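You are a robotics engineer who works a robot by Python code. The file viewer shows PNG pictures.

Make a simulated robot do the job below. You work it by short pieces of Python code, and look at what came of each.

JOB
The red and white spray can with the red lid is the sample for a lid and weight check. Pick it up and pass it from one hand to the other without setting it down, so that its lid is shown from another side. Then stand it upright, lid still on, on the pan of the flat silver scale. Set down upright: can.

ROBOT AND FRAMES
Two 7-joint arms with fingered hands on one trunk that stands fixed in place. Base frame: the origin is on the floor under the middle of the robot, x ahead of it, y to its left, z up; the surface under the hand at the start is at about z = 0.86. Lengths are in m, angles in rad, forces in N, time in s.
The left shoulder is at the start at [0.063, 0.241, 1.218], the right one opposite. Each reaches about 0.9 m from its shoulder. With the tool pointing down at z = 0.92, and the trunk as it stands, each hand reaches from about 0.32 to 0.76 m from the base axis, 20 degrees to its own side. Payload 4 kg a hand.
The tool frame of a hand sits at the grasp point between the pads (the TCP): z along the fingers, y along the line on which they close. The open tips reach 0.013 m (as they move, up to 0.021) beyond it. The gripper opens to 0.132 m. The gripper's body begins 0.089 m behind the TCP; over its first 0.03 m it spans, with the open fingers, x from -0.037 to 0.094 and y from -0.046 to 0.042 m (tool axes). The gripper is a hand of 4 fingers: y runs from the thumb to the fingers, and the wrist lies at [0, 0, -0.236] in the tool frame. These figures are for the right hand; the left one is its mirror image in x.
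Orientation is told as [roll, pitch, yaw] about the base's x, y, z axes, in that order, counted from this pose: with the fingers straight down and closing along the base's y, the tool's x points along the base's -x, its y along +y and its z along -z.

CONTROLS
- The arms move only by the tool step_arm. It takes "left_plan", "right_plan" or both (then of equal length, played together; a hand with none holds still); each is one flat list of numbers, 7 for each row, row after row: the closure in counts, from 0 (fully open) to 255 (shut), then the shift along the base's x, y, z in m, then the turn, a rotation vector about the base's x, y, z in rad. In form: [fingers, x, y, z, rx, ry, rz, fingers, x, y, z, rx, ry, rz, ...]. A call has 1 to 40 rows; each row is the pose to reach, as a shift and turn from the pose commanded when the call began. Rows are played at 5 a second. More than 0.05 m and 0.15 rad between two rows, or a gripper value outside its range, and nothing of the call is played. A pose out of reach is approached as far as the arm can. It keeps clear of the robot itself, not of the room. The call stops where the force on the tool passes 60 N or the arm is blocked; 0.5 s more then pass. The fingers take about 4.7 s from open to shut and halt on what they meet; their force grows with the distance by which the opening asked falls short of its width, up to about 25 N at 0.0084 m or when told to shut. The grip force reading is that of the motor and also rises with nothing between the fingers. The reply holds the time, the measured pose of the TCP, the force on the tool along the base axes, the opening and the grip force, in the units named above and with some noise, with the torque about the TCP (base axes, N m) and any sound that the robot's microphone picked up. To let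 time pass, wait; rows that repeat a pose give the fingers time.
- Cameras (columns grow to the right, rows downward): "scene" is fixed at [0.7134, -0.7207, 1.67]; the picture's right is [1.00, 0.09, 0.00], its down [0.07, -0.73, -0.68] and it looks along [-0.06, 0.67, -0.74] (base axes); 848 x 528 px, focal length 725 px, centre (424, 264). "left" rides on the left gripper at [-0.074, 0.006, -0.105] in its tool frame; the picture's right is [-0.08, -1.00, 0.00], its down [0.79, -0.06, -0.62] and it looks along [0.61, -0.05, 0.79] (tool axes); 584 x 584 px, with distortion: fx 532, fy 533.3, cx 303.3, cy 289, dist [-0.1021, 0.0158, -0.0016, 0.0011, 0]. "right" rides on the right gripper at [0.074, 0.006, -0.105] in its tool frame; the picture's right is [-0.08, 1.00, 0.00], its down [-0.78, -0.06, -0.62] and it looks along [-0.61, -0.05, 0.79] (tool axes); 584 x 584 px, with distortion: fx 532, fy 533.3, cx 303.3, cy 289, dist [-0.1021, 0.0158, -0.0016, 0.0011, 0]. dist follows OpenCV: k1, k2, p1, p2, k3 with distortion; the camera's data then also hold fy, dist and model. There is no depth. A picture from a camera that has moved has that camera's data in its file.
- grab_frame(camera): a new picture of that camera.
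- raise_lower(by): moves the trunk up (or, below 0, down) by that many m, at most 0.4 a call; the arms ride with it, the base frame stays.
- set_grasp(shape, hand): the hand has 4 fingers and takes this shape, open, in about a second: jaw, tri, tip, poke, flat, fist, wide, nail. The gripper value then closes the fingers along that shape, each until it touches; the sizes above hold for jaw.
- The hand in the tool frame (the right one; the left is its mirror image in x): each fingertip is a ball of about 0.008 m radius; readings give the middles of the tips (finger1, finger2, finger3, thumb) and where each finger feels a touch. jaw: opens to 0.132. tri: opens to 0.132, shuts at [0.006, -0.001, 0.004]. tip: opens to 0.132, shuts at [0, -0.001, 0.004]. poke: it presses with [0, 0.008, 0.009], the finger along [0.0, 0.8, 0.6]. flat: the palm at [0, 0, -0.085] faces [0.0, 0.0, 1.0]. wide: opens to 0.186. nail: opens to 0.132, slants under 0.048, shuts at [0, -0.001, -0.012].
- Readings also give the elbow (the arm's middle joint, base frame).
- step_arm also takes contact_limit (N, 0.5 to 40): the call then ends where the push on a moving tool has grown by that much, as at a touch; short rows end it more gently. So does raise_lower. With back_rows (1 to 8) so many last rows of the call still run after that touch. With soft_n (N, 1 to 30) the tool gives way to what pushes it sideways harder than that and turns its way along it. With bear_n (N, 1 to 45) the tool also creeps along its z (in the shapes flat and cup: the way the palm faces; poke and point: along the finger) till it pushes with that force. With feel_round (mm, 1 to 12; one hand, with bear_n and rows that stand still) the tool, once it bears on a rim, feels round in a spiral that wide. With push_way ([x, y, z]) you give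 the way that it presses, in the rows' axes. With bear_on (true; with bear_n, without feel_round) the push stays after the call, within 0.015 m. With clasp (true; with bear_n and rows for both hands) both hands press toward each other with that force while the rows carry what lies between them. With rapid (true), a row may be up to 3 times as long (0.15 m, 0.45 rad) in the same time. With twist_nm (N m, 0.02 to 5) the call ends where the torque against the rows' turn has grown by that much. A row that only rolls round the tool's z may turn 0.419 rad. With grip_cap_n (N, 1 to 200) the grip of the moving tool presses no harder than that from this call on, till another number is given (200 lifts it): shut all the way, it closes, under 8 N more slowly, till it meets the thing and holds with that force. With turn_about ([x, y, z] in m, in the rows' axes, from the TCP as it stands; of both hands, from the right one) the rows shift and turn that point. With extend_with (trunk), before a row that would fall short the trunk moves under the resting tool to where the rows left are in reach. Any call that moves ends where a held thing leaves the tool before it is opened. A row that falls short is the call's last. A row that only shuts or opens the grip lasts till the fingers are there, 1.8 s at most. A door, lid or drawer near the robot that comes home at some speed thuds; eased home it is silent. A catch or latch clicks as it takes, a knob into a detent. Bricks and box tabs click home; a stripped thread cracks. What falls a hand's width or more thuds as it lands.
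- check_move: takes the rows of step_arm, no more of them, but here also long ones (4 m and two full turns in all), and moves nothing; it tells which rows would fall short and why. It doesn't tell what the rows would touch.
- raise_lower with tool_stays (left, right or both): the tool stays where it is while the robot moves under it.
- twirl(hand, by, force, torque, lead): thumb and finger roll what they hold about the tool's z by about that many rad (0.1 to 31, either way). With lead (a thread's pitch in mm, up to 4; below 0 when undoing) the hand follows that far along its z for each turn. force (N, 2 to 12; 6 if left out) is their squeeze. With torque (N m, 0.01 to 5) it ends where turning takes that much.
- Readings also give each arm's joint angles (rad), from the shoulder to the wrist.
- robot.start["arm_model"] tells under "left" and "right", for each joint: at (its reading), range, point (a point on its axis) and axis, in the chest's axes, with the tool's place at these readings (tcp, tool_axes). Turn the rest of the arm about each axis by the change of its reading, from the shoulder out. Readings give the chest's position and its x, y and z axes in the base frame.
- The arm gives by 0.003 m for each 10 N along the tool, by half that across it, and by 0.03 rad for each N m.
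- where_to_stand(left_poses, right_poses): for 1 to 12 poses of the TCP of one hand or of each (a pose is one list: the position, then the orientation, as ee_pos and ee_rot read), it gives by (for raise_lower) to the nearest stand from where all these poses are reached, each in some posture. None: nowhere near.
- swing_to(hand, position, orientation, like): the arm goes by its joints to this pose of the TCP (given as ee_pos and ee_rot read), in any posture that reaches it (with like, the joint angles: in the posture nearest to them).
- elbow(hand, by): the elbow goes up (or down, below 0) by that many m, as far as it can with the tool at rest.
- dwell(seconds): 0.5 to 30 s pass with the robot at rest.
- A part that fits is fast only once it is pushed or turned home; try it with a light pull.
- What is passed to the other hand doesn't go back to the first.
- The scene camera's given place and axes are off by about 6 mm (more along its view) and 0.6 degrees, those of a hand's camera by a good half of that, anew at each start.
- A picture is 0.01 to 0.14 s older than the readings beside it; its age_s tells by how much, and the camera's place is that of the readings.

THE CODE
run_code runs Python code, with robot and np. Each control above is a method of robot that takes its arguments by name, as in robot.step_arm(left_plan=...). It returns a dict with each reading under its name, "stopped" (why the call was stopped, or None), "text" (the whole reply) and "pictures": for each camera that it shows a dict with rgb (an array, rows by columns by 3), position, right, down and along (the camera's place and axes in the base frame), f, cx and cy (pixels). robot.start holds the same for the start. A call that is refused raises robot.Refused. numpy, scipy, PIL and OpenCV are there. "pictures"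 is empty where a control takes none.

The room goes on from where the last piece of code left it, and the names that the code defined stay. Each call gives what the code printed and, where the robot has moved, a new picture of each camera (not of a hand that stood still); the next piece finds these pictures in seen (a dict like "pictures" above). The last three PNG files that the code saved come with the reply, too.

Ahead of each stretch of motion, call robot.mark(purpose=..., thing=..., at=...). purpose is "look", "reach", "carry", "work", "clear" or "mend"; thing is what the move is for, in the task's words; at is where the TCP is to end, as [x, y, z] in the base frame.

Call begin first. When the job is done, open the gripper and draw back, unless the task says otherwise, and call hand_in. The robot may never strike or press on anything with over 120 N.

Request:
begin()

```text
The code runs in /workdir/runs/start0.
t: 0.0
left_ee_pos: [0.4603, 0.0111, 1.0979]
left_ee_rot: [0.001, 0.001, -0.001]
left_force: [0.3, 0.3, -0.1]
left_ft_torque: [-0.01, -0.01, 0.0]
left_grip_width: 0.132
left_grip_force: 0.0
left_shape: jaw
left_fingertips: [[-0.0226, 0.0749, 0.0051], [0.0004, 0.0731, 0.0058], [0.0227, 0.0738, 0.0054], [-0.0001, -0.0754, 0.0037]]
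left_joint angles: [2.285, 0.236, 1.117, 1.738, 2.192, 1.251, -0.321]
left_elbow: [0.3419, 0.2947, 1.4174]
right_ee_pos: [0.4507, -0.3943, 1.1058]
right_ee_rot: [0.0, 0.001, -0.001]
right_force: [-0.3, -0.1, 0.0]
right_ft_torque: [0.03, -0.01, -0.02]
right_grip_width: 0.1318
right_grip_force: 0.0
right_shape: jaw
right_fingertips: [[0.0229, 0.0736, 0.005], [0.0001, 0.074, 0.0047], [-0.0234, 0.0741, 0.0049], [0.0005, -0.0753, 0.0046]]
right_joint angles: [2.567, -0.288, -0.78, 1.895, -2.423, 1.059, 0.583]
right_elbow: [0.279, -0.1647, 1.4766]
trunk travel left (down, up): [-0.231, 0.12]
chest position: [0.0429, -0.0003, 1.2205]
chest axes: [[0.9987, 0.0, -0.0513], [0.0, 1.0, 0.0], [0.0513, 0.0, 0.9987]]
at 0 s; pictures: scene, right, left
```

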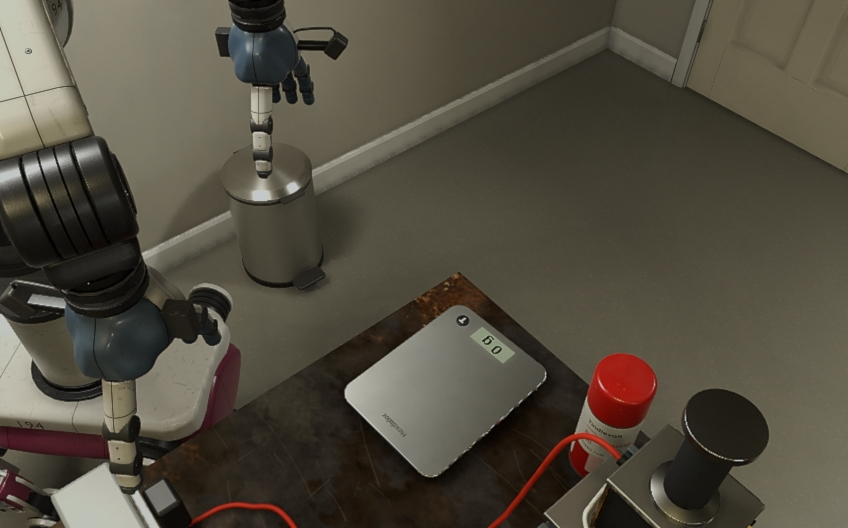

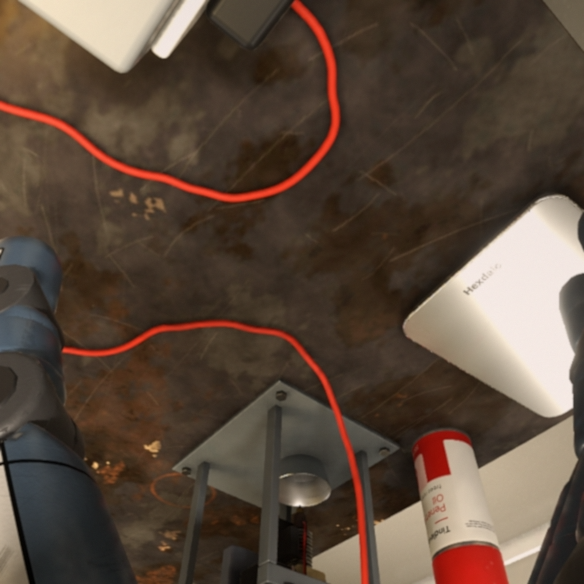

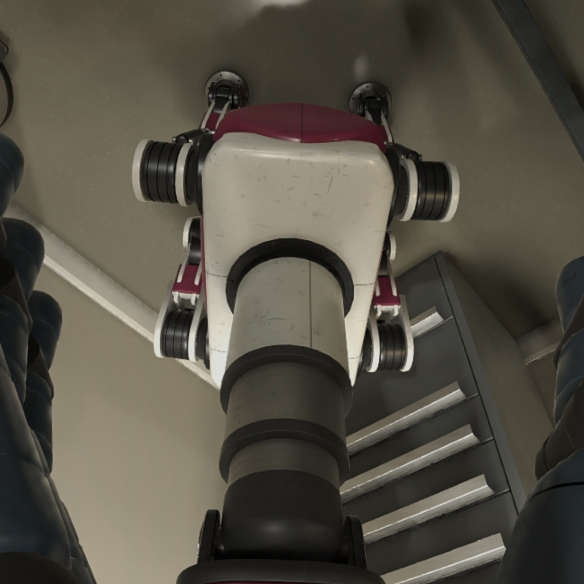

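```python
import json, cv2
from PIL import Image
S=robot.start
for k,v in S.items():
    if k not in('pictures','text'): print(k,v)
for c,p in S['pictures'].items():
    print(c,{k:v for k,v in p.items() if k!='rgb'})
def save(p,name,box=None,z=2):
    im=Image.fromarray(np.asarray(p['rgb']).astype(np.uint8))
    if box: im=im.crop(box)
    im=im.resize((int(im.width*z),int(im.height*z)),Image.BICUBIC); im.save(name)
save(S['pictures']['scene'],'a.png',(320,250,800,528),3)
save(S['pictures']['right'],'b.png',None,2)
save(S['pictures']['scene'],'c.png',None,2)
```

```text
stopped None
t 0.0
left_ee_pos [0.4603, 0.0111, 1.0979]
left_ee_rot [0.001, 0.001, -0.001]
left_force [0.3, 0.3, -0.1]
left_ft_torque [-0.01, -0.01, 0.0]
left_grip_width 0.132
left_grip_force 0.0
left_shape jaw
left_fingertips [[-0.0226, 0.0749, 0.0051], [0.0004, 0.0731, 0.0058], [0.0227, 0.0738, 0.0054], [-0.0001, -0.0754, 0.0037]]
left_joint angles [2.285, 0.236, 1.117, 1.738, 2.192, 1.251, -0.321]
left_elbow [0.3419, 0.2947, 1.4174]
right_ee_pos [0.4507, -0.3943, 1.1058]
right_ee_rot [0.0, 0.001, -0.001]
right_force [-0.3, -0.1, 0.0]
right_ft_torque [0.03, -0.01, -0.02]
right_grip_width 0.1318
right_grip_force 0.0
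right_shape jaw
right_fingertips [[0.0229, 0.0736, 0.005], [0.0001, 0.074, 0.0047], [-0.0234, 0.0741, 0.0049], [0.0005, -0.0753, 0.0046]]
right_joint angles [2.567, -0.288, -0.78, 1.895, -2.423, 1.059, 0.583]
right_elbow [0.279, -0.1647, 1.4766]
trunk travel left (down, up) [-0.231, 0.12]
chest position [0.0429, -0.0003, 1.2205]
chest axes [[0.9987, 0.0, -0.0513], [0.0, 1.0, 0.0], [0.0513, 0.0, 0.9987]]
arm_model {'left': {'at': [2.28429, 0.23544, 1.11736, 1.73887, 2.19231, 1.25175, -0.32132], 'range': [[-1.15192, 2.96706], [-0.40143, 2.56563], [-2.56563, 2.56563], [0.03491, 2.51327], [-2.86234, 2.86234], [-2.00713, 2.00713], [-3.00197, 3.00197]], 'point': [[0.02, 0.1702, 0.0], [0.02, 0.2412, 0.0], [0.0957, 0.2652, 0.0655], [0.2859, 0.2947, 0.2125], [0.3422, 0.2059, 0.2004], [0.4103, 0.0118, 0.1363], [0.4131, 0.0118, 0.0814]], 'axis': [[0.0, -1.0, 0.0], [-0.6544, 0.0, 0.7561], [-0.7352, -0.2333, -0.6364], [0.511, 0.4259, -0.7466], [-0.3159, 0.9009, 0.2977], [0.9475, 0.3161, 0.0489], [-0.0516, 0.0001, 0.9987]], 'slides': [False, False, False, False, False, False, False], 'tcp': [0.4225, 0.0118, -0.0997], 'tool_axes': [[-0.9987, -0.0003, -0.0516], [-0.0003, 1.0, -0.0001], [0.0516, -0.0001, -0.9987]]}, 'right': {'at': [2.56668, -0.28763, -0.77929, 1.89525, -2.42269, 1.05924, 0.58294], 'range': [[-1.15192, 2.96706], [-0.40143, 2.56563], [-2.56563, 2.56563], [0.03491, 2.51327], [-2.86234, 2.86234], [-2.00713, 2.00713], [-3.00197, 3.00197]], 'point': [[0.02, -0.1702, 0.0], [0.02, -0.2412, 0.0], [0.0737, -0.212, 0.0829], [0.2204, -0.1643, 0.2695], [0.2932, -0.2366, 0.2435], [0.4015, -0.3937, 0.1434], [0.4042, -0.3937, 0.0885]], 'axis': [[0.0, -1.0, 0.0], [0.8392, 0.0, -0.5438], [0.5214, 0.2837, 0.8047], [0.4801, 0.6821, -0.5516], [0.5024, -0.7292, -0.4646], [0.8349, 0.5489, 0.0411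], [0.0497, -0.0008, -0.9988]], 'slides': [False, False, False, False, False, False, False], 'tcp': [0.4132, -0.3939, -0.0927], 'tool_axes': [[-0.9988, 0.0019, -0.0497], [0.0019, 1.0, -0.0007], [0.0497, -0.0008, -0.9988]]}}
scene {'position': array([ 0.7134, -0.7207,  1.67  ]), 'right': array([0.9959, 0.0901, 0.    ]), 'down': array([ 0.0664, -0.7341, -0.6757]), 'along': array([-0.0609,  0.673 , -0.7371]), 'f': 725.3, 'cx': 424.0, 'cy': 264.0, 'age_s': 0.037}
right {'position': array([ 0.3772, -0.3897,  1.21  ]), 'right': array([ 0.0798,  0.9969, -0.0018]), 'down': array([ 0.7858, -0.0617,  0.6154]), 'along': array([ 0.6133, -0.0505, -0.7882]), 'f': 532.0, 'cx': 303.3, 'cy': 289.0, 'fy': 533.3, 'dist': array([-0.1021,  0.0158, -0.0016,  0.0011,  0.    ]), 'model': 'radial', 'age_s': 0.051}
left {'position': array([0.5341, 0.0176, 1.2028]), 'right': array([ 0.0791, -0.9969,  0.0011]), 'down': array([-0.7851, -0.0617,  0.6163]), 'along': array([-0.6142, -0.0497, -0.7876]), 'f': 532.0, 'cx': 303.3, 'cy': 289.0, 'fy': 533.3, 'dist': array([-0.1021,  0.0158, -0.0016,  0.0011,  0.    ]), 'model': 'radial', 'age_s': 0.039}
at 0 s; pictures: a.png, b.png, c.png
```

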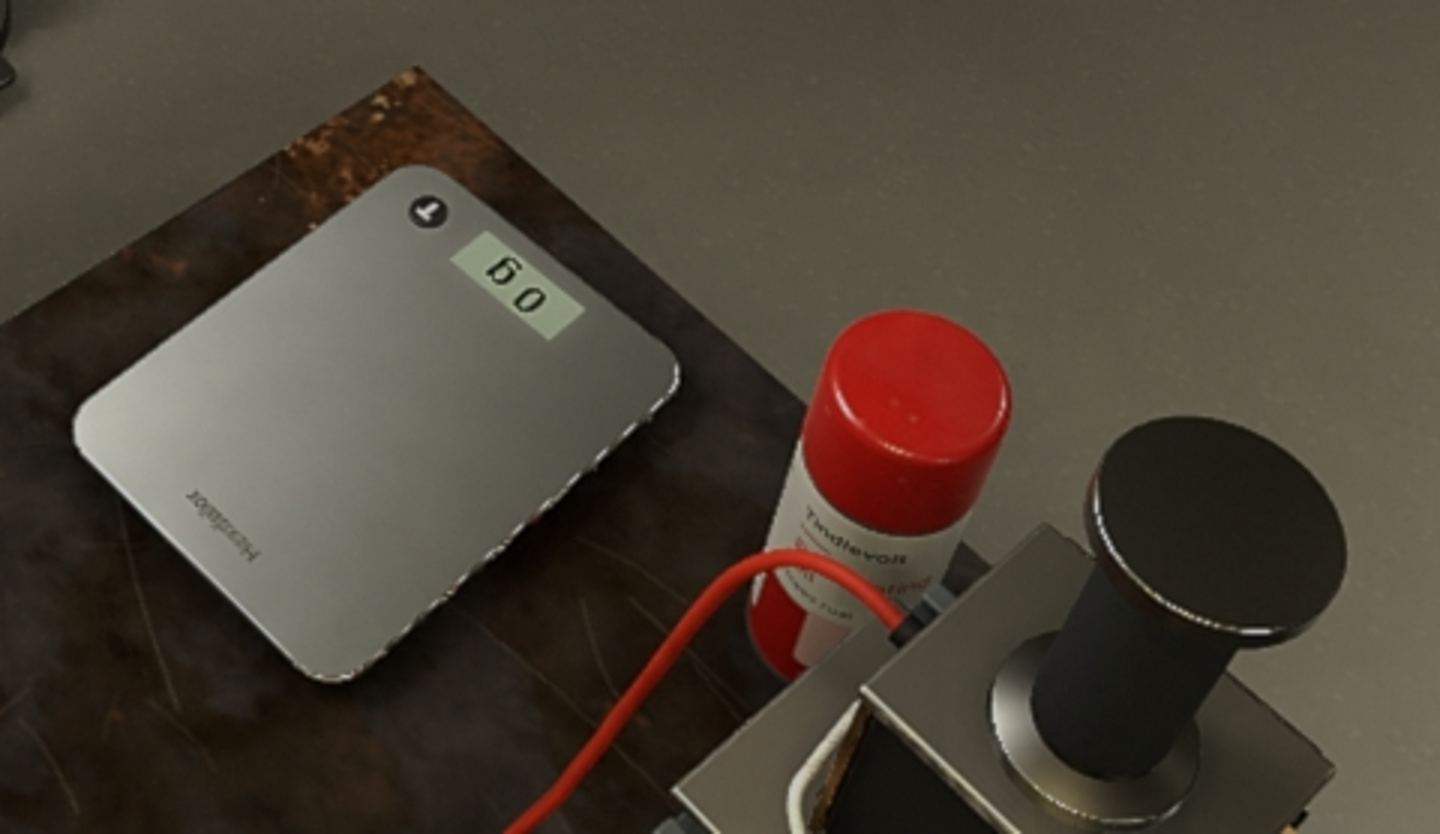

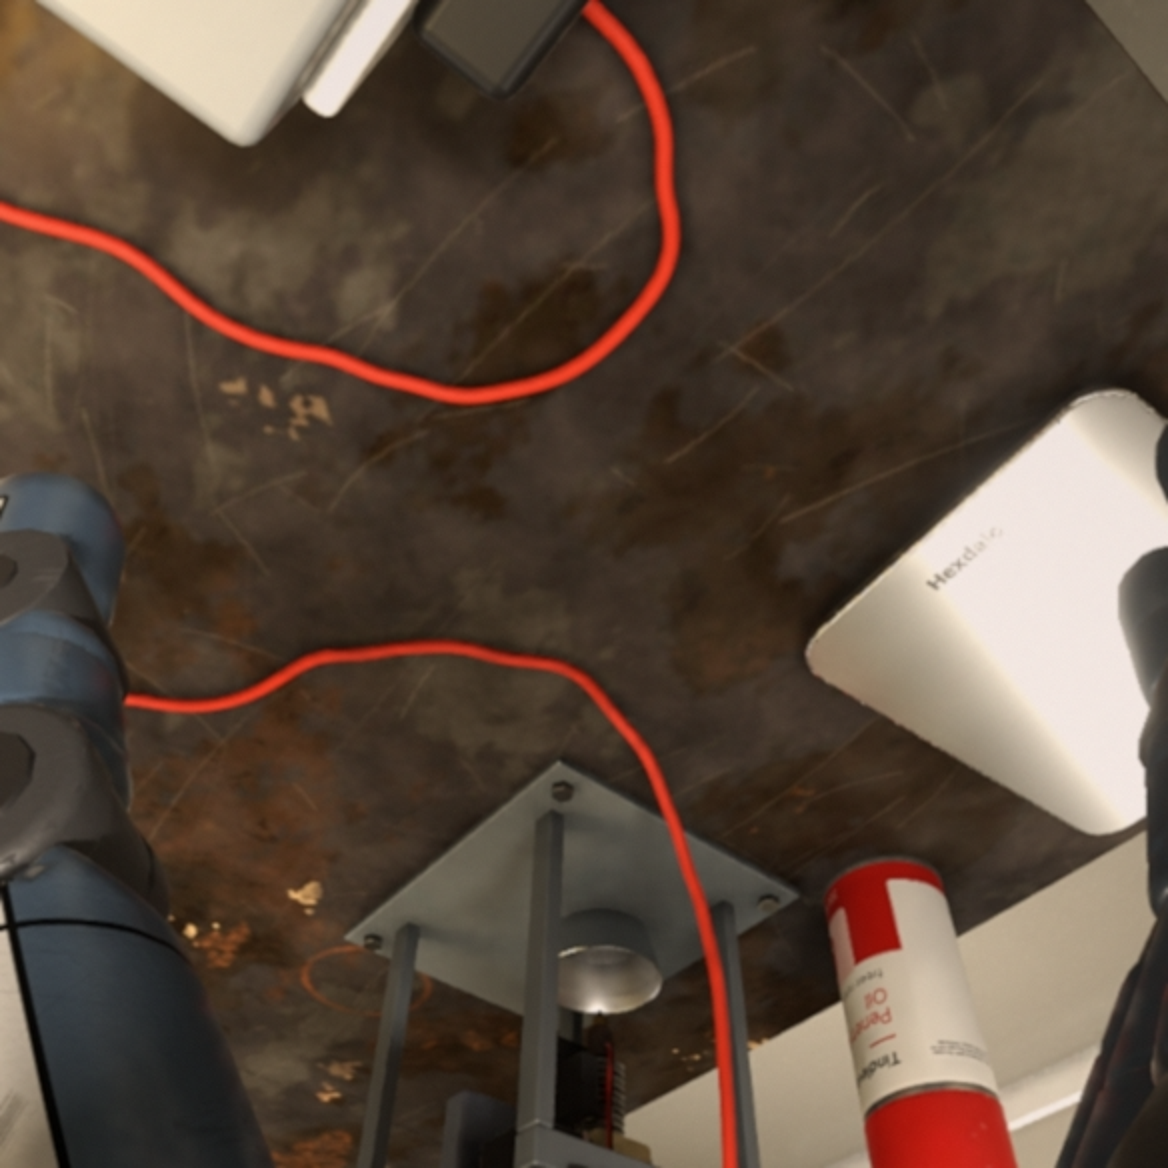

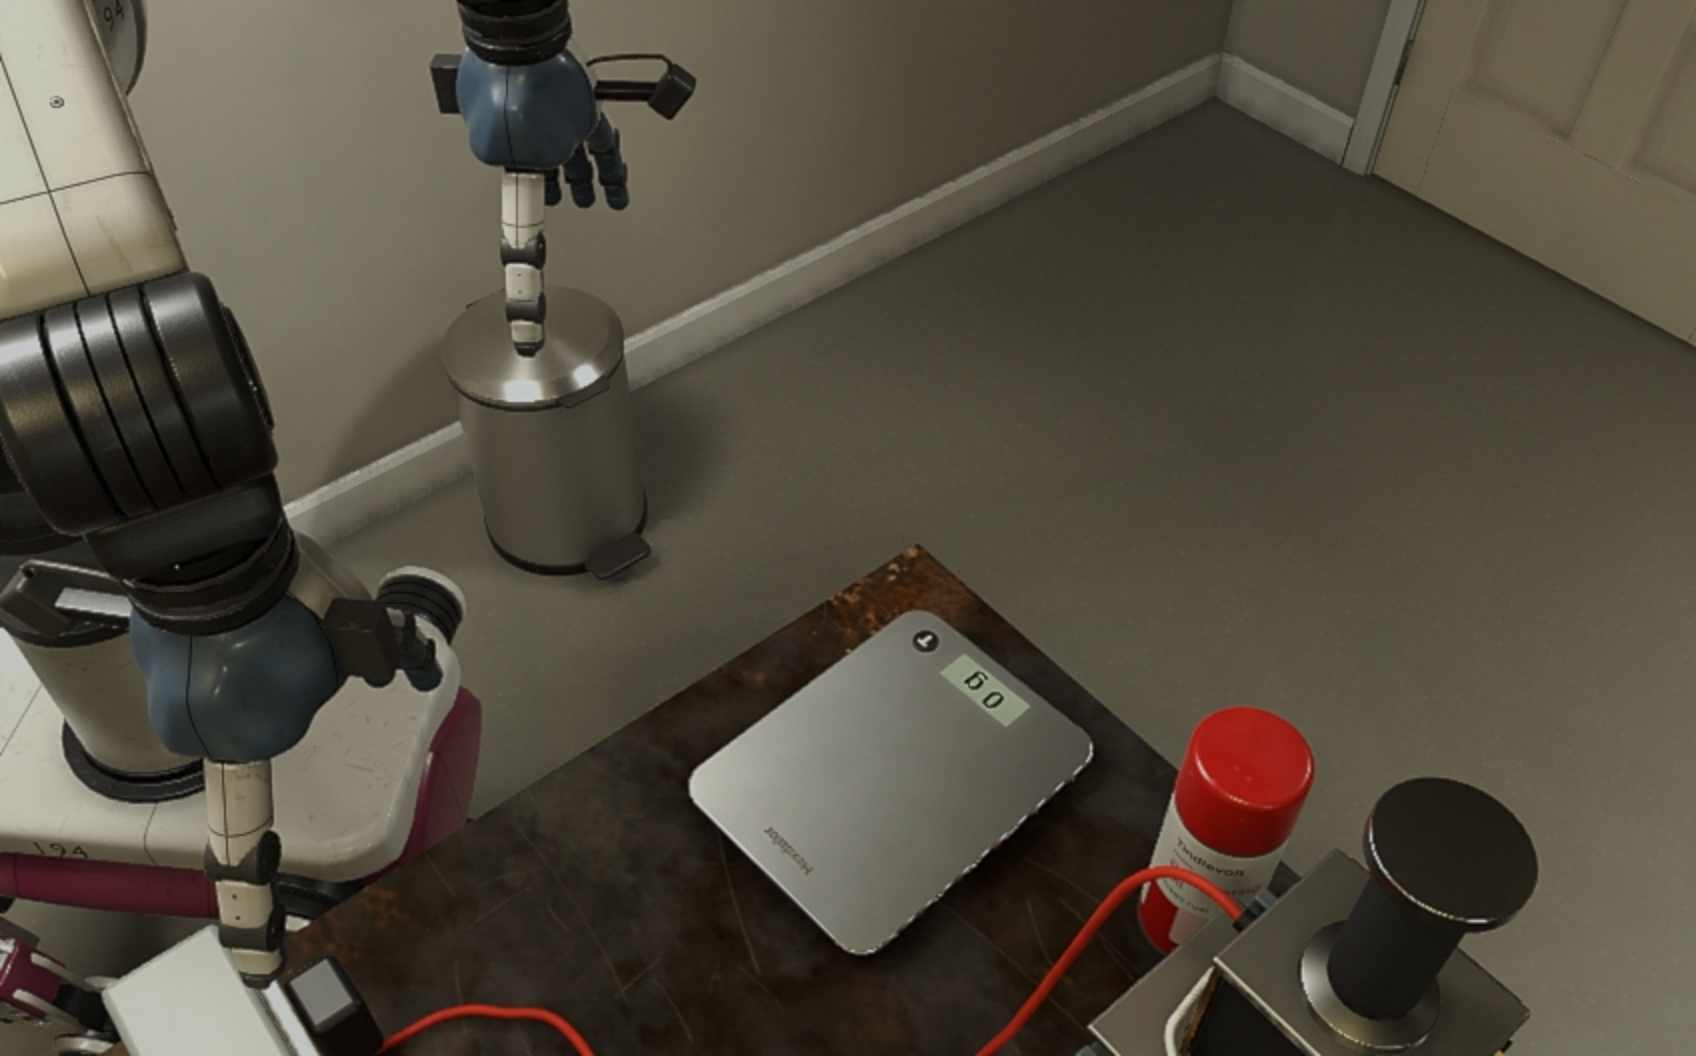

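```python
def ray(p,u,v):
    fx=p['f']; fy=p.get('fy',fx)
    if 'dist' in p:
        K=np.array([[fx,0,p['cx']],[0,fy,p['cy']],[0,0,1]])
        x,y=cv2.undistortPoints(np.array([[[u,v]]],float),K,np.array(p['dist'],float))[0,0]
    else: x,y=(u-p['cx'])/fx,(v-p['cy'])/fy
    d=np.array(p['right'])*x+np.array(p['down'])*y+np.array(p['along'])
    return np.array(p['position']),d/np.linalg.norm(d)
def onz(p,u,v,z):
    o,d=ray(p,u,v); return o+d*(z-o[2])/d[2]
def proj(p,P):
    P=np.atleast_2d(P)-np.array(p['position'])
    Z=P@np.array(p['along']); x=P@np.array(p['right'])/Z; y=P@np.array(p['down'])/Z
    if 'dist' in p:
        k1,k2,p1,p2,k3=p['dist']; r2=x*x+y*y; s=1+k1*r2+k2*r2**2+k3*r2**3
        x,y=x*s+2*p1*x*y+p2*(r2+2*x*x), y*s+p1*(r2+2*y*y)+2*p2*x*y
    return np.c_[x*p['f']+p['cx'],y*p.get('fy',p['f'])+p['cy']]
def tri(*obs):
    A=np.zeros((3,3));b=np.zeros(3);R=[ray(*o) for o in obs]
    for o,d in R:
        M=np.eye(3)-np.outer(d,d);A+=M;b+=M@o
    P=np.linalg.solve(A,b)
    return P.round(4),[round(float(np.linalg.norm(np.cross(P-o,d))),4) for o,d in R]
sc=S['pictures']['scene']; rc=S['pictures']['right']
np.set_printoptions(precision=4,suppress=True)
print('scale near corner',tri((sc,430,477),(rc,403,327)))
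print('scale left corner',tri((sc,345,394),(rc,555,196)))
print('scale right corner',tri((sc,547,375),(rc,552,417)))
print('H',tri((sc,404,435),(rc,467,292)))
for z in(0.86,0.87,0.88):
    print(z,[onz(sc,u,v,z) for u,v in[(430,477),(345,394),(547,375),(459,305)]])
print('table corner',onz(sc,459,272,.86),onz(sc,590,386,.86),onz(sc,235,411,.86))
print('table edge rc',onz(rc,480,467,.86),onz(rc,570,417,.86),onz(rc,315,557,.86),onz(rc,545,0,.86),onz(rc,583,50,.86))
print('can base',onz(rc,441,429,.86), onz(sc,569,455,.86))
print('fixture base',[onz(rc,u,v,.865) for u,v in[(280,381),(399,447),(172,468)]])
save(rc,'a.png',(380,400,540,584),6)
save(sc,'b.png',(540,330,800,528),6)
```

```text
scale near corner (array([ 0.6854, -0.3305,  0.8745]), [0.0006, 0.0006])
scale left corner (array([ 0.5675, -0.226 ,  0.8745]), [0.0017, 0.0017])
scale right corner (array([ 0.8258, -0.1717,  0.8715]), [0.0015, 0.0015])
H (array([ 0.6492, -0.2805,  0.8775]), [0.0003, 0.0003])
0.86 [array([ 0.6847, -0.324 ,  0.86  ]), array([ 0.5648, -0.219 ,  0.86  ]), array([ 0.8273, -0.1657,  0.86  ]), array([ 0.7039, -0.0564,  0.86  ])]
0.87 [array([ 0.685 , -0.3289,  0.87  ]), array([ 0.5666, -0.2251,  0.87  ]), array([ 0.8259, -0.1725,  0.87  ]), array([ 0.704 , -0.0646,  0.87  ])]
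0.88 [array([ 0.6854, -0.3338,  0.88  ]), array([ 0.5684, -0.2313,  0.88  ]), array([ 0.8245, -0.1794,  0.88  ]), array([ 0.7041, -0.0728,  0.88  ])]
table corner [0.7002 0.0074 0.86  ] [ 0.8831 -0.1779  0.86  ] [ 0.4289 -0.2567  0.86  ]
table edge rc [ 0.9275 -0.228   0.86  ] [ 0.8446 -0.1422  0.86  ] [ 1.1382 -0.4345  0.86  ] [ 0.44   -0.2484  0.86  ] [ 0.4709 -0.2184  0.86  ]
can base [ 0.8499 -0.2806  0.86  ] [ 0.8512 -0.2801  0.86  ]
fixture base [array([ 0.7548, -0.4429,  0.865 ]), array([ 0.8709, -0.3254,  0.865 ]), array([ 0.893 , -0.5828,  0.865 ])]
at 0 s; pictures: a.png, b.png
```

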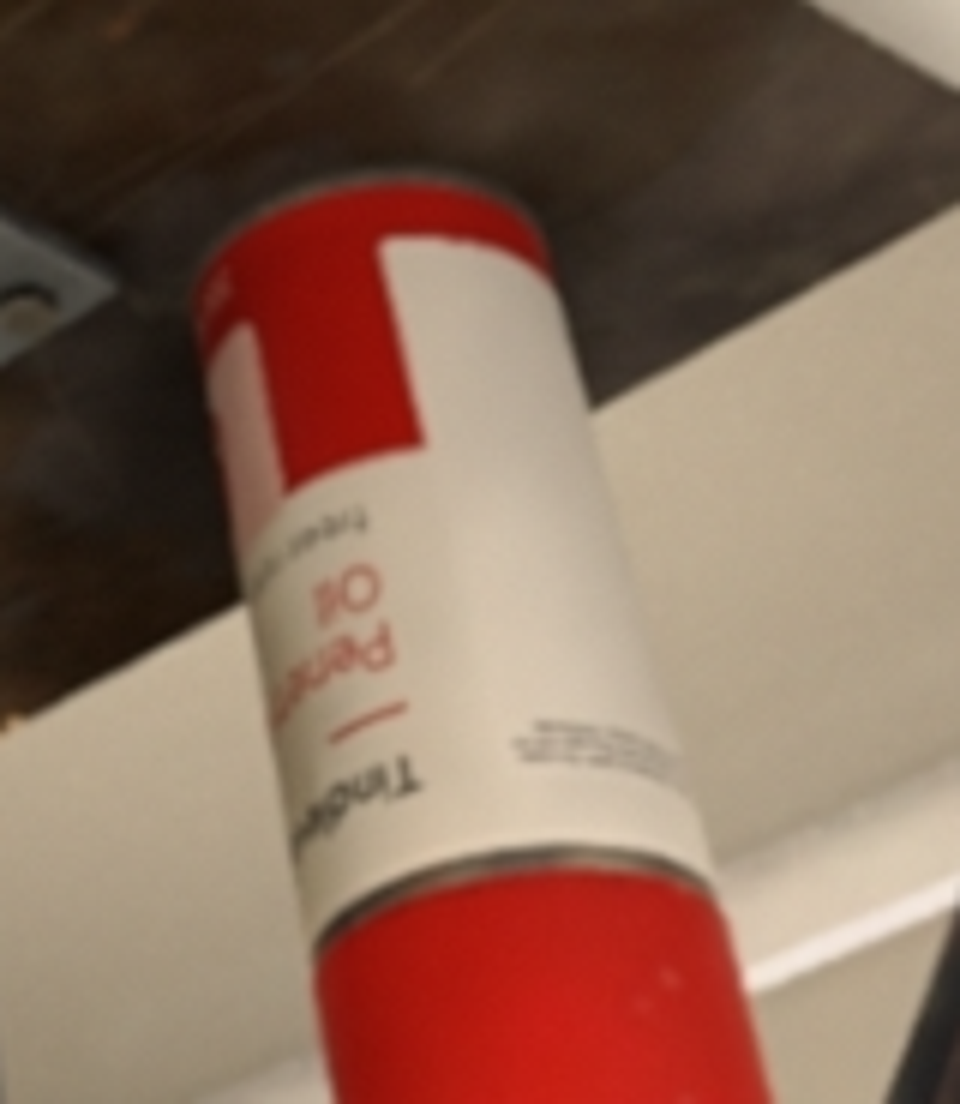

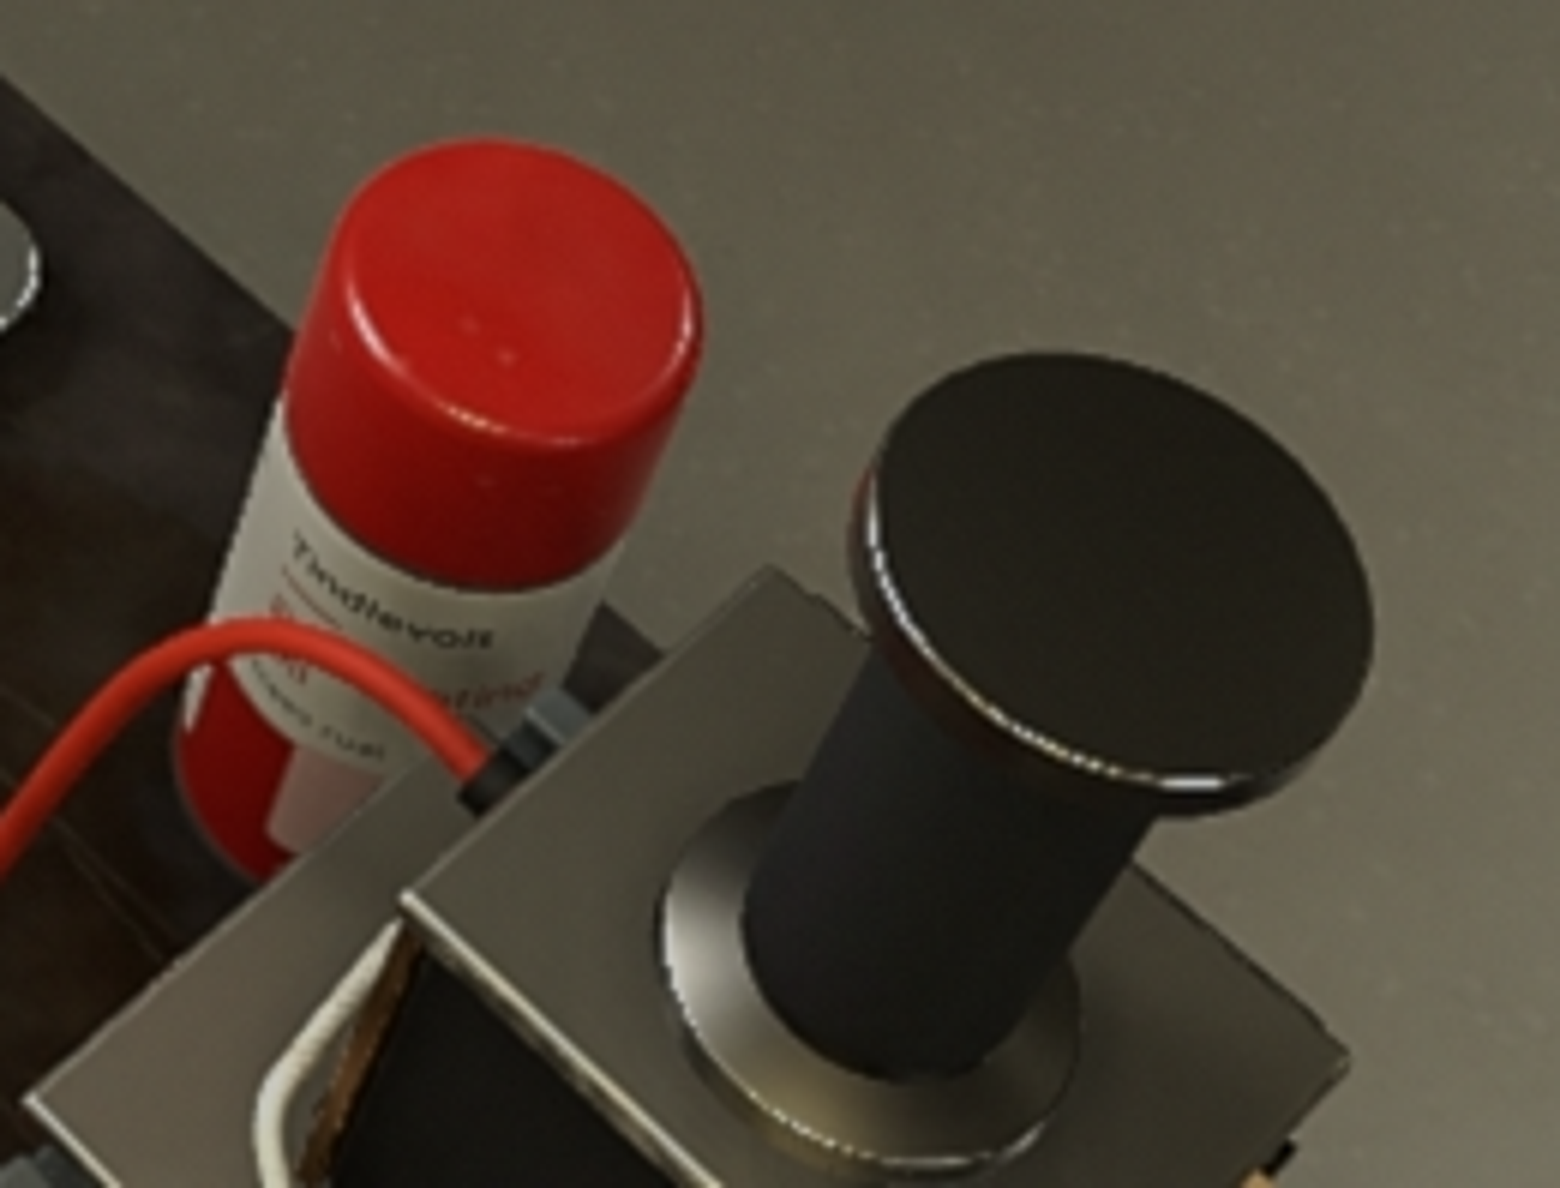

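```python
from scipy.optimize import least_squares
from scipy.spatial.transform import Rotation as Rot
def z6(x,y,ox,oy,z=6): return (ox+(x+.5)/z-.5, oy+(y+.5)/z-.5)
sil=[(rc,)+z6(x,y,380,400) for x,y in[(195,320),(245,600),(300,870),(565,300),(592,410),(710,850)]]+[(sc,)+z6(x,y,540,330) for x,y in[(180,715),(220,585),(278,410),(625,545),(580,655)]]
def res(q):
    r=[]
    for p,u,v in sil:
        o,d=ray(p,u,v); n=np.array([-d[1],d[0]]);n/=np.linalg.norm(n)
        r.append(abs((q[:2]-o[:2])@n)-q[2])
    return r
f=least_squares(res,[.88,-.28,.03]);print(f.x,f.fun)
cx_,cy_,cr=f.x
def oncyl(p,u,v,c=(cx_,cy_),r=cr):
    o,d=ray(p,u,v); e=o[:2]-np.array(c); a=d[:2]@d[:2]; b=2*e@d[:2]; cc=e@e-r*r
    t=(-b-np.sqrt(b*b-4*a*cc))/(2*a); return o+t*d
print('base',oncyl(rc,*z6(390,168,380,400)),'seam',oncyl(rc,*z6(530,848,380,400)),oncyl(rc,*z6(530,866,380,400)))
print('sc seam',oncyl(sc,*z6(440,585,540,330)),'top edge',oncyl(sc,*z6(480,425,540,330)),'base',oncyl(sc,*z6(225,865,540,330)))
for z in(1.02,1.03,1.04,1.05): print(onz(sc,*z6(520,288,540,330),z))
# fixture
print('plate corner',tri((sc,)+z6(28,1100,540,330),(rc,268,562)))
for z in(1.0,1.05,1.1,1.15,1.2,1.25,1.3):
    print(z,'knob',onz(sc,*z6(1125,565,540,330),z),'cornersTop',[onz(sc,*z6(x,y,540,330),z)[:2] for x,y in[(405,900),(770,568),(1348,1060)]],'low',onz(sc,*z6(28,1100,540,330),z)[:2])
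print('posts',[onz(rc,u,v,.865) for u,v in[(275,407),(362,453),(204,463)]])
# cable via epipolar matching
cs=np.array([(490,528),(505,512),(520,495),(535,477),(548,459),(560,445),(570,438),(582,436),(595,439),(606,446),(618,457)],float)
crr=np.array([(282,333),(300,347),(322,377),(338,415),(350,450),(358,487),(362,530),(364,580)],float)
def dens(a,n=200):
    t=np.linspace(0,len(a)-1,n);return np.c_[np.interp(t,range(len(a)),a[:,0]),np.interp(t,range(len(a)),a[:,1])]
for u,v in crr:
    best=min((tri((rc,u,v),(sc,a,b)) for a,b in dens(cs)),key=lambda r:r[1][0]);print((u,v),best)
```

```text
[ 0.886  -0.2764  0.033 ] [ 0.0003  0.0002 -0.0011  0.0003 -0.0003 -0.0006  0.0006  0.0005 -0.0004
  0.0001  0.0005]
base [ 0.853  -0.2758  0.8562] seam [ 0.8531 -0.2789  0.9833] [ 0.8531 -0.2795  0.9861]
sc seam [ 0.8789 -0.3086  0.9806] top edge [ 0.8759 -0.3078  1.032 ] base [ 0.8616 -0.2987  0.8497]
[ 0.8886 -0.271   1.02  ]
[ 0.8859 -0.2779  1.03  ]
[ 0.8832 -0.2848  1.04  ]
[ 0.8805 -0.2918  1.05  ]
plate corner (array([ 0.7938, -0.4422,  1.0272]), [0.0103, 0.0103])
1.0 knob [ 0.9931 -0.3055  1.    ] cornersTop [array([ 0.8636, -0.3796]), array([ 0.9316, -0.3117]), array([ 1.0116, -0.3936])] low [ 0.8012 -0.4192]
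1.05 knob [ 0.9723 -0.3365  1.05  ] cornersTop [array([ 0.8524, -0.405 ]), array([ 0.9153, -0.3422]), array([ 0.9893, -0.418 ])] low [ 0.7947 -0.4417]
1.1 knob [ 0.9514 -0.3675  1.1   ] cornersTop [array([ 0.8412, -0.4305]), array([ 0.899 , -0.3727]), array([ 0.9671, -0.4424])] low [ 0.7881 -0.4642]
1.15 knob [ 0.9305 -0.3985  1.15  ] cornersTop [array([ 0.83  , -0.4559]), array([ 0.8828, -0.4033]), array([ 0.9448, -0.4668])] low [ 0.7816 -0.4867]
1.2 knob [ 0.9096 -0.4295  1.2   ] cornersTop [array([ 0.8187, -0.4814]), array([ 0.8665, -0.4338]), array([ 0.9226, -0.4912])] low [ 0.775  -0.5092]
1.25 knob [ 0.8888 -0.4604  1.25  ] cornersTop [array([ 0.8075, -0.5069]), array([ 0.8502, -0.4643]), array([ 0.9003, -0.5156])] low [ 0.7684 -0.5317]
1.3 knob [ 0.8679 -0.4914  1.3   ] cornersTop [array([ 0.7963, -0.5323]), array([ 0.8339, -0.4948]), array([ 0.8781, -0.54  ])] low [ 0.7619 -0.5542]
posts [array([ 0.7927, -0.452 ,  0.865 ]), array([ 0.8783, -0.3657,  0.865 ]), array([ 0.8849, -0.5435,  0.865 ])]
(np.float64(282.0), np.float64(333.0)) (array([ 0.7391, -0.4093,  0.8482]), [0.0369, 0.0369])
(np.float64(300.0), np.float64(347.0)) (array([ 0.746 , -0.401 ,  0.8509]), [0.026, 0.026])
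(np.float64(322.0), np.float64(377.0)) (array([ 0.7533, -0.3942,  0.8712]), [0.0098, 0.0098])
(np.float64(338.0), np.float64(415.0)) (array([ 0.7624, -0.3894,  0.9032]), [0.0002, 0.0002])
(np.float64(350.0), np.float64(450.0)) (array([ 0.777 , -0.3808,  0.931 ]), [0.0001, 0.0001])
(np.float64(358.0), np.float64(487.0)) (array([ 0.7883, -0.3762,  0.9611]), [0.0, 0.0])
(np.float64(362.0), np.float64(530.0)) (array([ 0.7969, -0.3756,  0.9958]), [0.0001, 0.0001])
(np.float64(364.0), np.float64(580.0)) (array([ 0.8041, -0.377 ,  1.0337]), [0.0001, 0.0001])
at 0 s; pictures: none, as the robot has not moved
```

```python
R0=np.diag([-1.,1,-1])
def Rof(rpy): return Rot.from_euler('xyz',rpy).as_matrix()@R0
def rpyof(R): return Rot.from_matrix(R@R0.T).as_euler('xyz')
def side(hand,head,tilt):
    h,t=np.radians([head,tilt]); z=np.array([np.cos(h)*np.cos(t),np.sin(h)*np.cos(t),-np.sin(t)])
    up=np.array([np.cos(h)*np.sin(t),np.sin(h)*np.sin(t),np.cos(t)])
    x=up if hand=='right' else -up
    return np.c_[x,np.cross(z,x),z]
AM=S['arm_model']
def fk(hand,q,st=S):
    m=AM[hand]; R=np.eye(3); t=np.zeros(3); pts=[]
    for i in range(7):
        p=np.array(m['point'][i]); a=np.array(m['axis'][i]); pts.append(R@p+t)
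        Ri=Rot.from_rotvec(a/np.linalg.norm(a)*(q[i]-m['at'][i])).as_matrix()
        t=R@(p-Ri@p)+t; R=R@Ri
    C=np.array(st['chest axes']).T; c=np.array(st['chest position'])
    return C@(R@np.array(m['tcp'])+t)+c, C@R@np.array(m['tool_axes']).T, [C@p+c for p in pts]
for h in('left','right'): print(fk(h,S[h+'_joint angles'])[:2])
print('white box corner',tri((sc,107,463),(rc,122,72)),'dark',tri((sc,164,479),(rc,250,47)))
for z in (.9,.95,1.0): print(z,onz(sc,107,463,z),onz(sc,52,495,z),onz(rc,122,72,z))
# left hand outline on plane y=0.011
def ony(p,u,v,y):
    o,d=ray(p,u,v); return o+d*(y-o[1])/d[1]
for n,(u,v) in dict(box=(216,40),camfar=(348,42),camlow=(337,59),camtop=(335,29)).items(): print(n,ony(sc,u,v,.011)-np.array(S['left_ee_pos']))
for hd in(0,-15,-25):
  for tl in (10,20):
    for z in(.905,.945):
        r=robot.where_to_stand(right_poses=[[.886,-.2764,z]+list(rpyof(side('right',hd,tl)))]); print(hd,tl,z,r['text'][:150])
save(sc,'a.png',(190,0,370,190),6); save(sc,'b.png',(0,240,260,528),4)
```

```text
(array([0.4604, 0.0116, 1.0997]), array([[-1.    , -0.0019,  0.0018],
       [-0.0019,  1.    , -0.0012],
       [-0.0018, -0.0012, -1.    ]]))
(array([ 0.4509, -0.3945,  1.1071]), array([[-1.0001,  0.002 , -0.001 ],
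       [ 0.002 ,  1.    , -0.002 ],
       [ 0.001 , -0.002 , -1.0001]]))
white box corner (array([ 0.4079, -0.4401,  1.0756]), [0.0032, 0.0032]) dark (array([ 0.4259, -0.415 ,  0.9929]), [0.0002, 0.0002])
0.9 [ 0.3145 -0.3599  0.9   ] [ 0.2683 -0.4029  0.9   ] [ 0.4533 -0.5009  0.9   ]
0.95 [ 0.3404 -0.3834  0.95  ] [ 0.2972 -0.4236  0.95  ] [ 0.441  -0.4829  0.95  ]
1.0 [ 0.3663 -0.4068  1.    ] [ 0.3261 -0.4442  1.    ] [ 0.4288 -0.465   1.    ]
box [-0.0542 -0.0001  0.1297]
camfar [ 0.1002 -0.0001  0.1353]
camlow [ 0.0856 -0.0001  0.1126]
camtop [ 0.0867 -0.0001  0.1507]
0 10 0.905 by: -0.2
0 10 0.945 by: -0.2
0 20 0.905 by: -0.2
0 20 0.945 by: -0.2
-15 10 0.905 by: -0.2
-15 10 0.945 by: -0.2
-15 20 0.905 by: -0.2
-15 20 0.945 by: -0.2
-25 10 0.905 by: -0.2
-25 10 0.945 by: -0.2
-25 20 0.905 by: -0.2
-25 20 0.945 by: -0.2
at 0 s; pictures: scene, a.png, b.png
```

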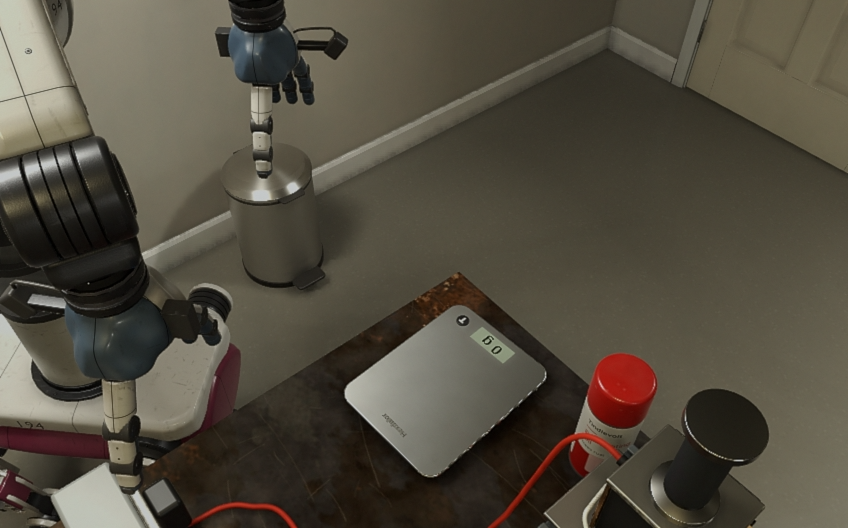

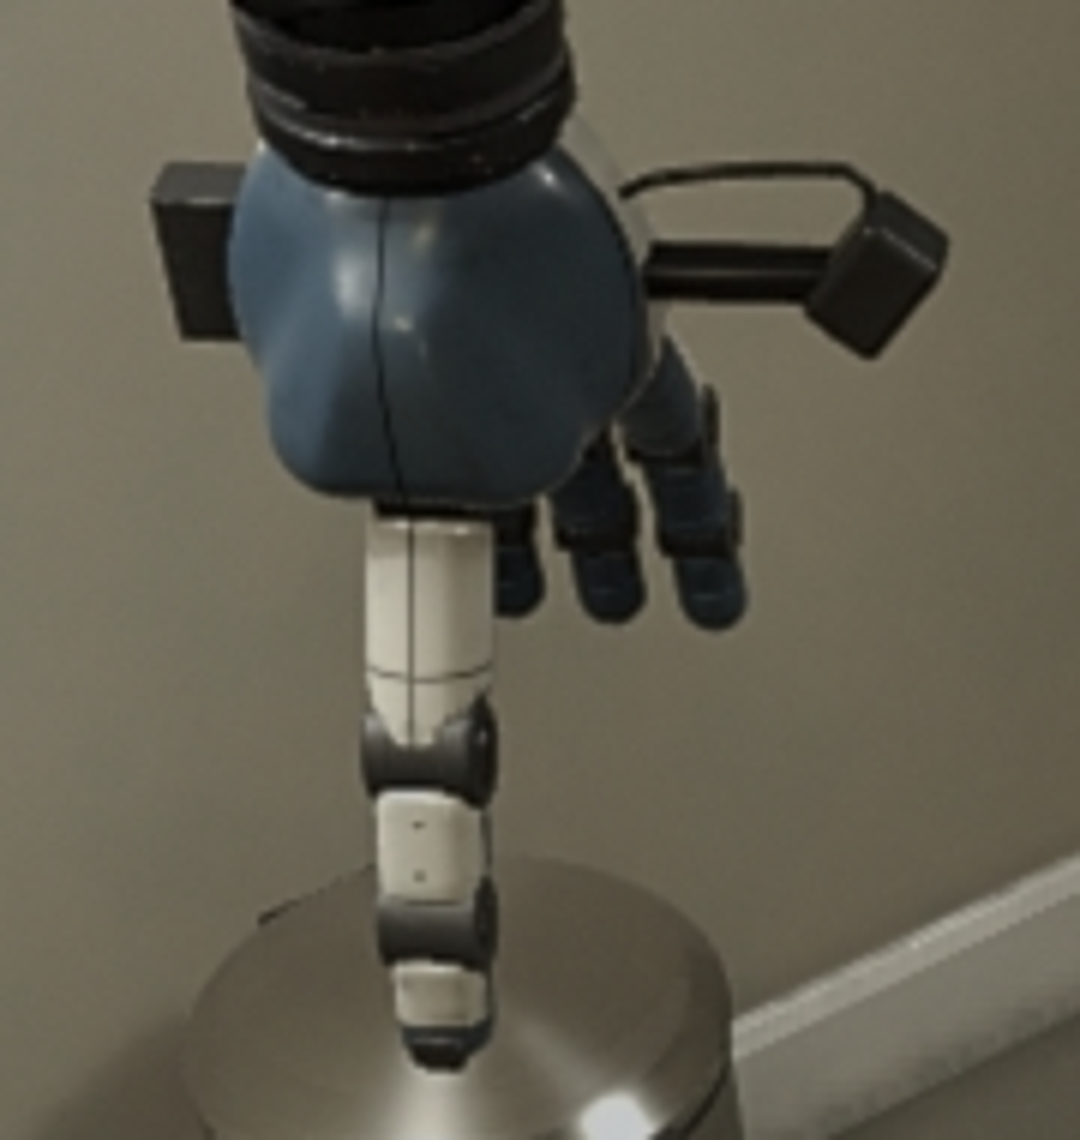

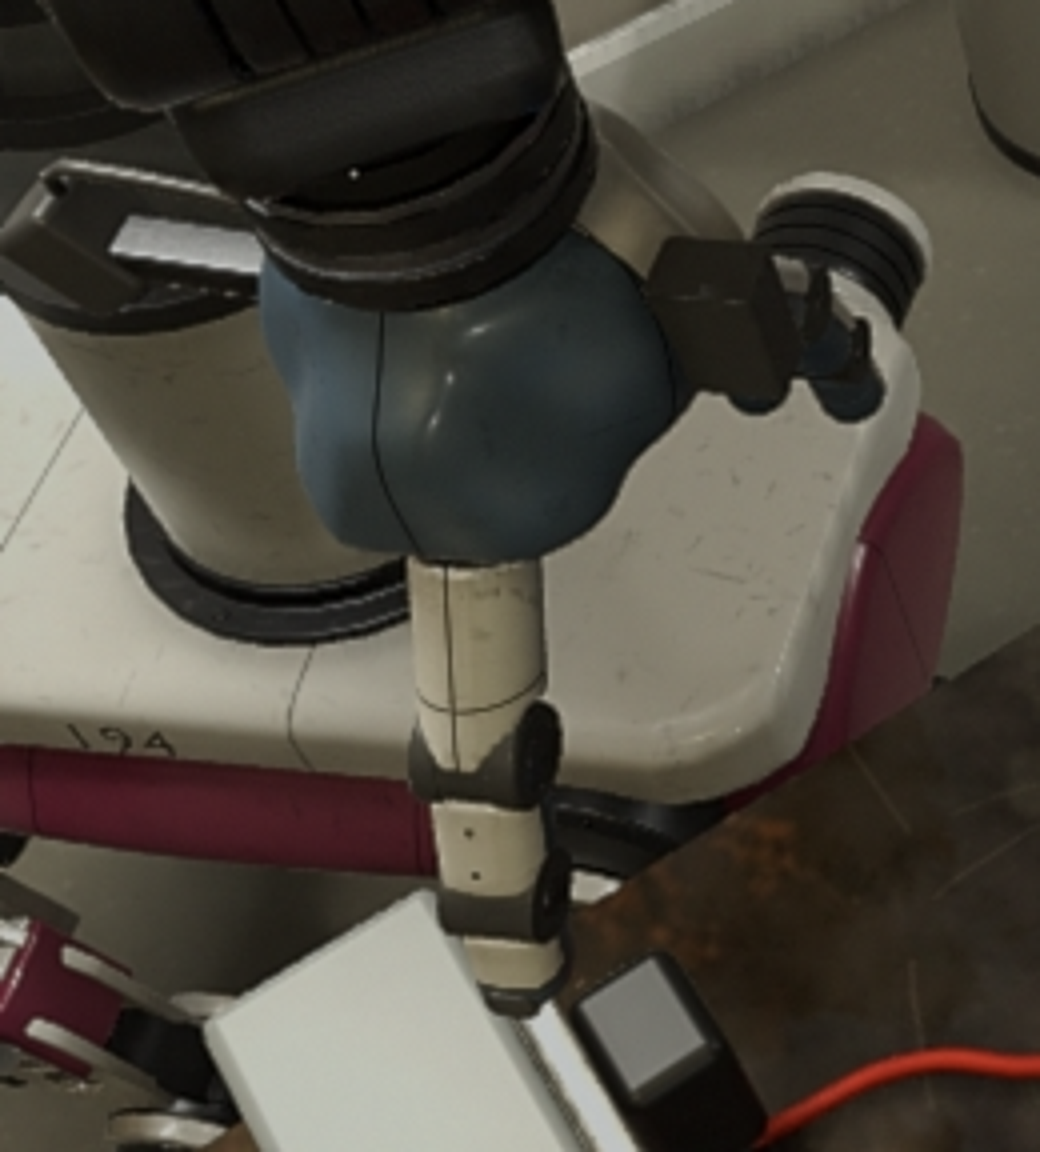

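```python
for nm,rp,edge in[('white',(122,72),[(107,463),(177,593)]),('dark',(250,47),[(164,479),(196,545)]),('dark2',(250,47),[(180,502),(200,545)])]:
    print(nm,min(((tri((rc,)+rp,(sc,a,b)),(a,b)) for a,b in dens(np.array(edge,float))),key=lambda r:r[0][1][0]))
def rows_from(p0,Rc,poses,g):
    out=[]
    for i,(p,R) in enumerate(poses):
        gi=g[i] if hasattr(g,'__len__') else g
        out+= [float(gi)]+[float(v) for v in (np.array(p)-p0)]+[float(v) for v in Rot.from_matrix(R@Rc.T).as_rotvec()]
    return out
pR=np.array(S['right_ee_pos']);RR=Rof(S['right_ee_rot']);pL=np.array(S['left_ee_pos']);RL=Rof(S['left_ee_rot'])
for hd,tl in[(-15,15),(0,15),(10,15)]:
    Rg=side('right',hd,tl); G=np.array([.886,-.2764,.945])
    print(Rot.from_matrix(Rg@RR.T).as_rotvec())
    r=robot.check_move(right_plan=rows_from(pR,RR,[(G-.15*Rg[:,2]+[0,0,.05],Rg),(G-.06*Rg[:,2],Rg),(G-.03*Rg[:,2],Rg),(G,Rg)],0)); print(hd,tl,r['text']); 
    Rg=Rg@np.diag([-1,-1,1])
    r=robot.check_move(right_plan=rows_from(pR,RR,[(G-.15*Rg[:,2]+[0,0,.05],Rg),(G-.06*Rg[:,2],Rg),(G-.03*Rg[:,2],Rg),(G,Rg)],0)); print('cam down',hd,tl,r['text'])
print(r.keys())
```

```text
white ((array([ 0.4465, -0.4943,  0.9221]), [0.0019, 0.0019]), (np.float64(174.8894472361809), np.float64(589.0804020100502)))
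dark ((array([ 0.4259, -0.415 ,  0.9929]), [0.0002, 0.0002]), (np.float64(164.0), np.float64(479.0)))
dark2 ((array([ 0.4343, -0.4199,  0.9536]), [0.0007, 0.0007]), (np.float64(180.0), np.float64(502.0)))
[-1.7796  0.2352  2.3219]
-15 15 right hand would fall short: row 1, 2, 3, 4 (row 1: the arm would meet the robot's body; short by 0.289 m and 2.496 rad; another posture of the arm reaches the last pose; with extend_with the robot looks for a place from which the rows are in reach)
right fingertips at the last pose, as now bent (base frame): [[0.878, -0.35, 0.966], [0.872, -0.349, 0.944], [0.866, -0.347, 0.921], [0.91, -0.205, 0.944]]
cam down -15 15 every row is in reach
right fingertips at the last pose, as now bent (base frame): [[0.905, -0.204, 0.921], [0.91, -0.206, 0.944], [0.916, -0.207, 0.966], [0.871, -0.349, 0.944]]
[ 1.9108 -0.001  -2.4927]
0 15 every row is in reach
right fingertips at the last pose, as now bent (base frame): [[0.897, -0.35, 0.966], [0.891, -0.35, 0.944], [0.885, -0.35, 0.921], [0.89, -0.201, 0.944]]
cam down 0 15 every row is in reach
right fingertips at the last pose, as now bent (base frame): [[0.885, -0.202, 0.921], [0.891, -0.202, 0.944], [0.897, -0.202, 0.966], [0.89, -0.351, 0.944]]
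[ 1.8241  0.1587 -2.3794]
10 15 every row is in reach
right fingertips at the last pose, as now bent (base frame): [[0.91, -0.347, 0.966], [0.904, -0.348, 0.944], [0.898, -0.349, 0.921], [0.877, -0.201, 0.944]]
cam down 10 15 every row is in reach
right fingertips at the last pose, as now bent (base frame): [[0.873, -0.203, 0.921], [0.879, -0.202, 0.944], [0.884, -0.201, 0.966], [0.903, -0.349, 0.944]]
dict_keys(['stopped', 'text', 'every row is in reach', 'right fingertips at the last pose, as now bent (base frame)', 'pictures'])
at 0 s; pictures: scene
```

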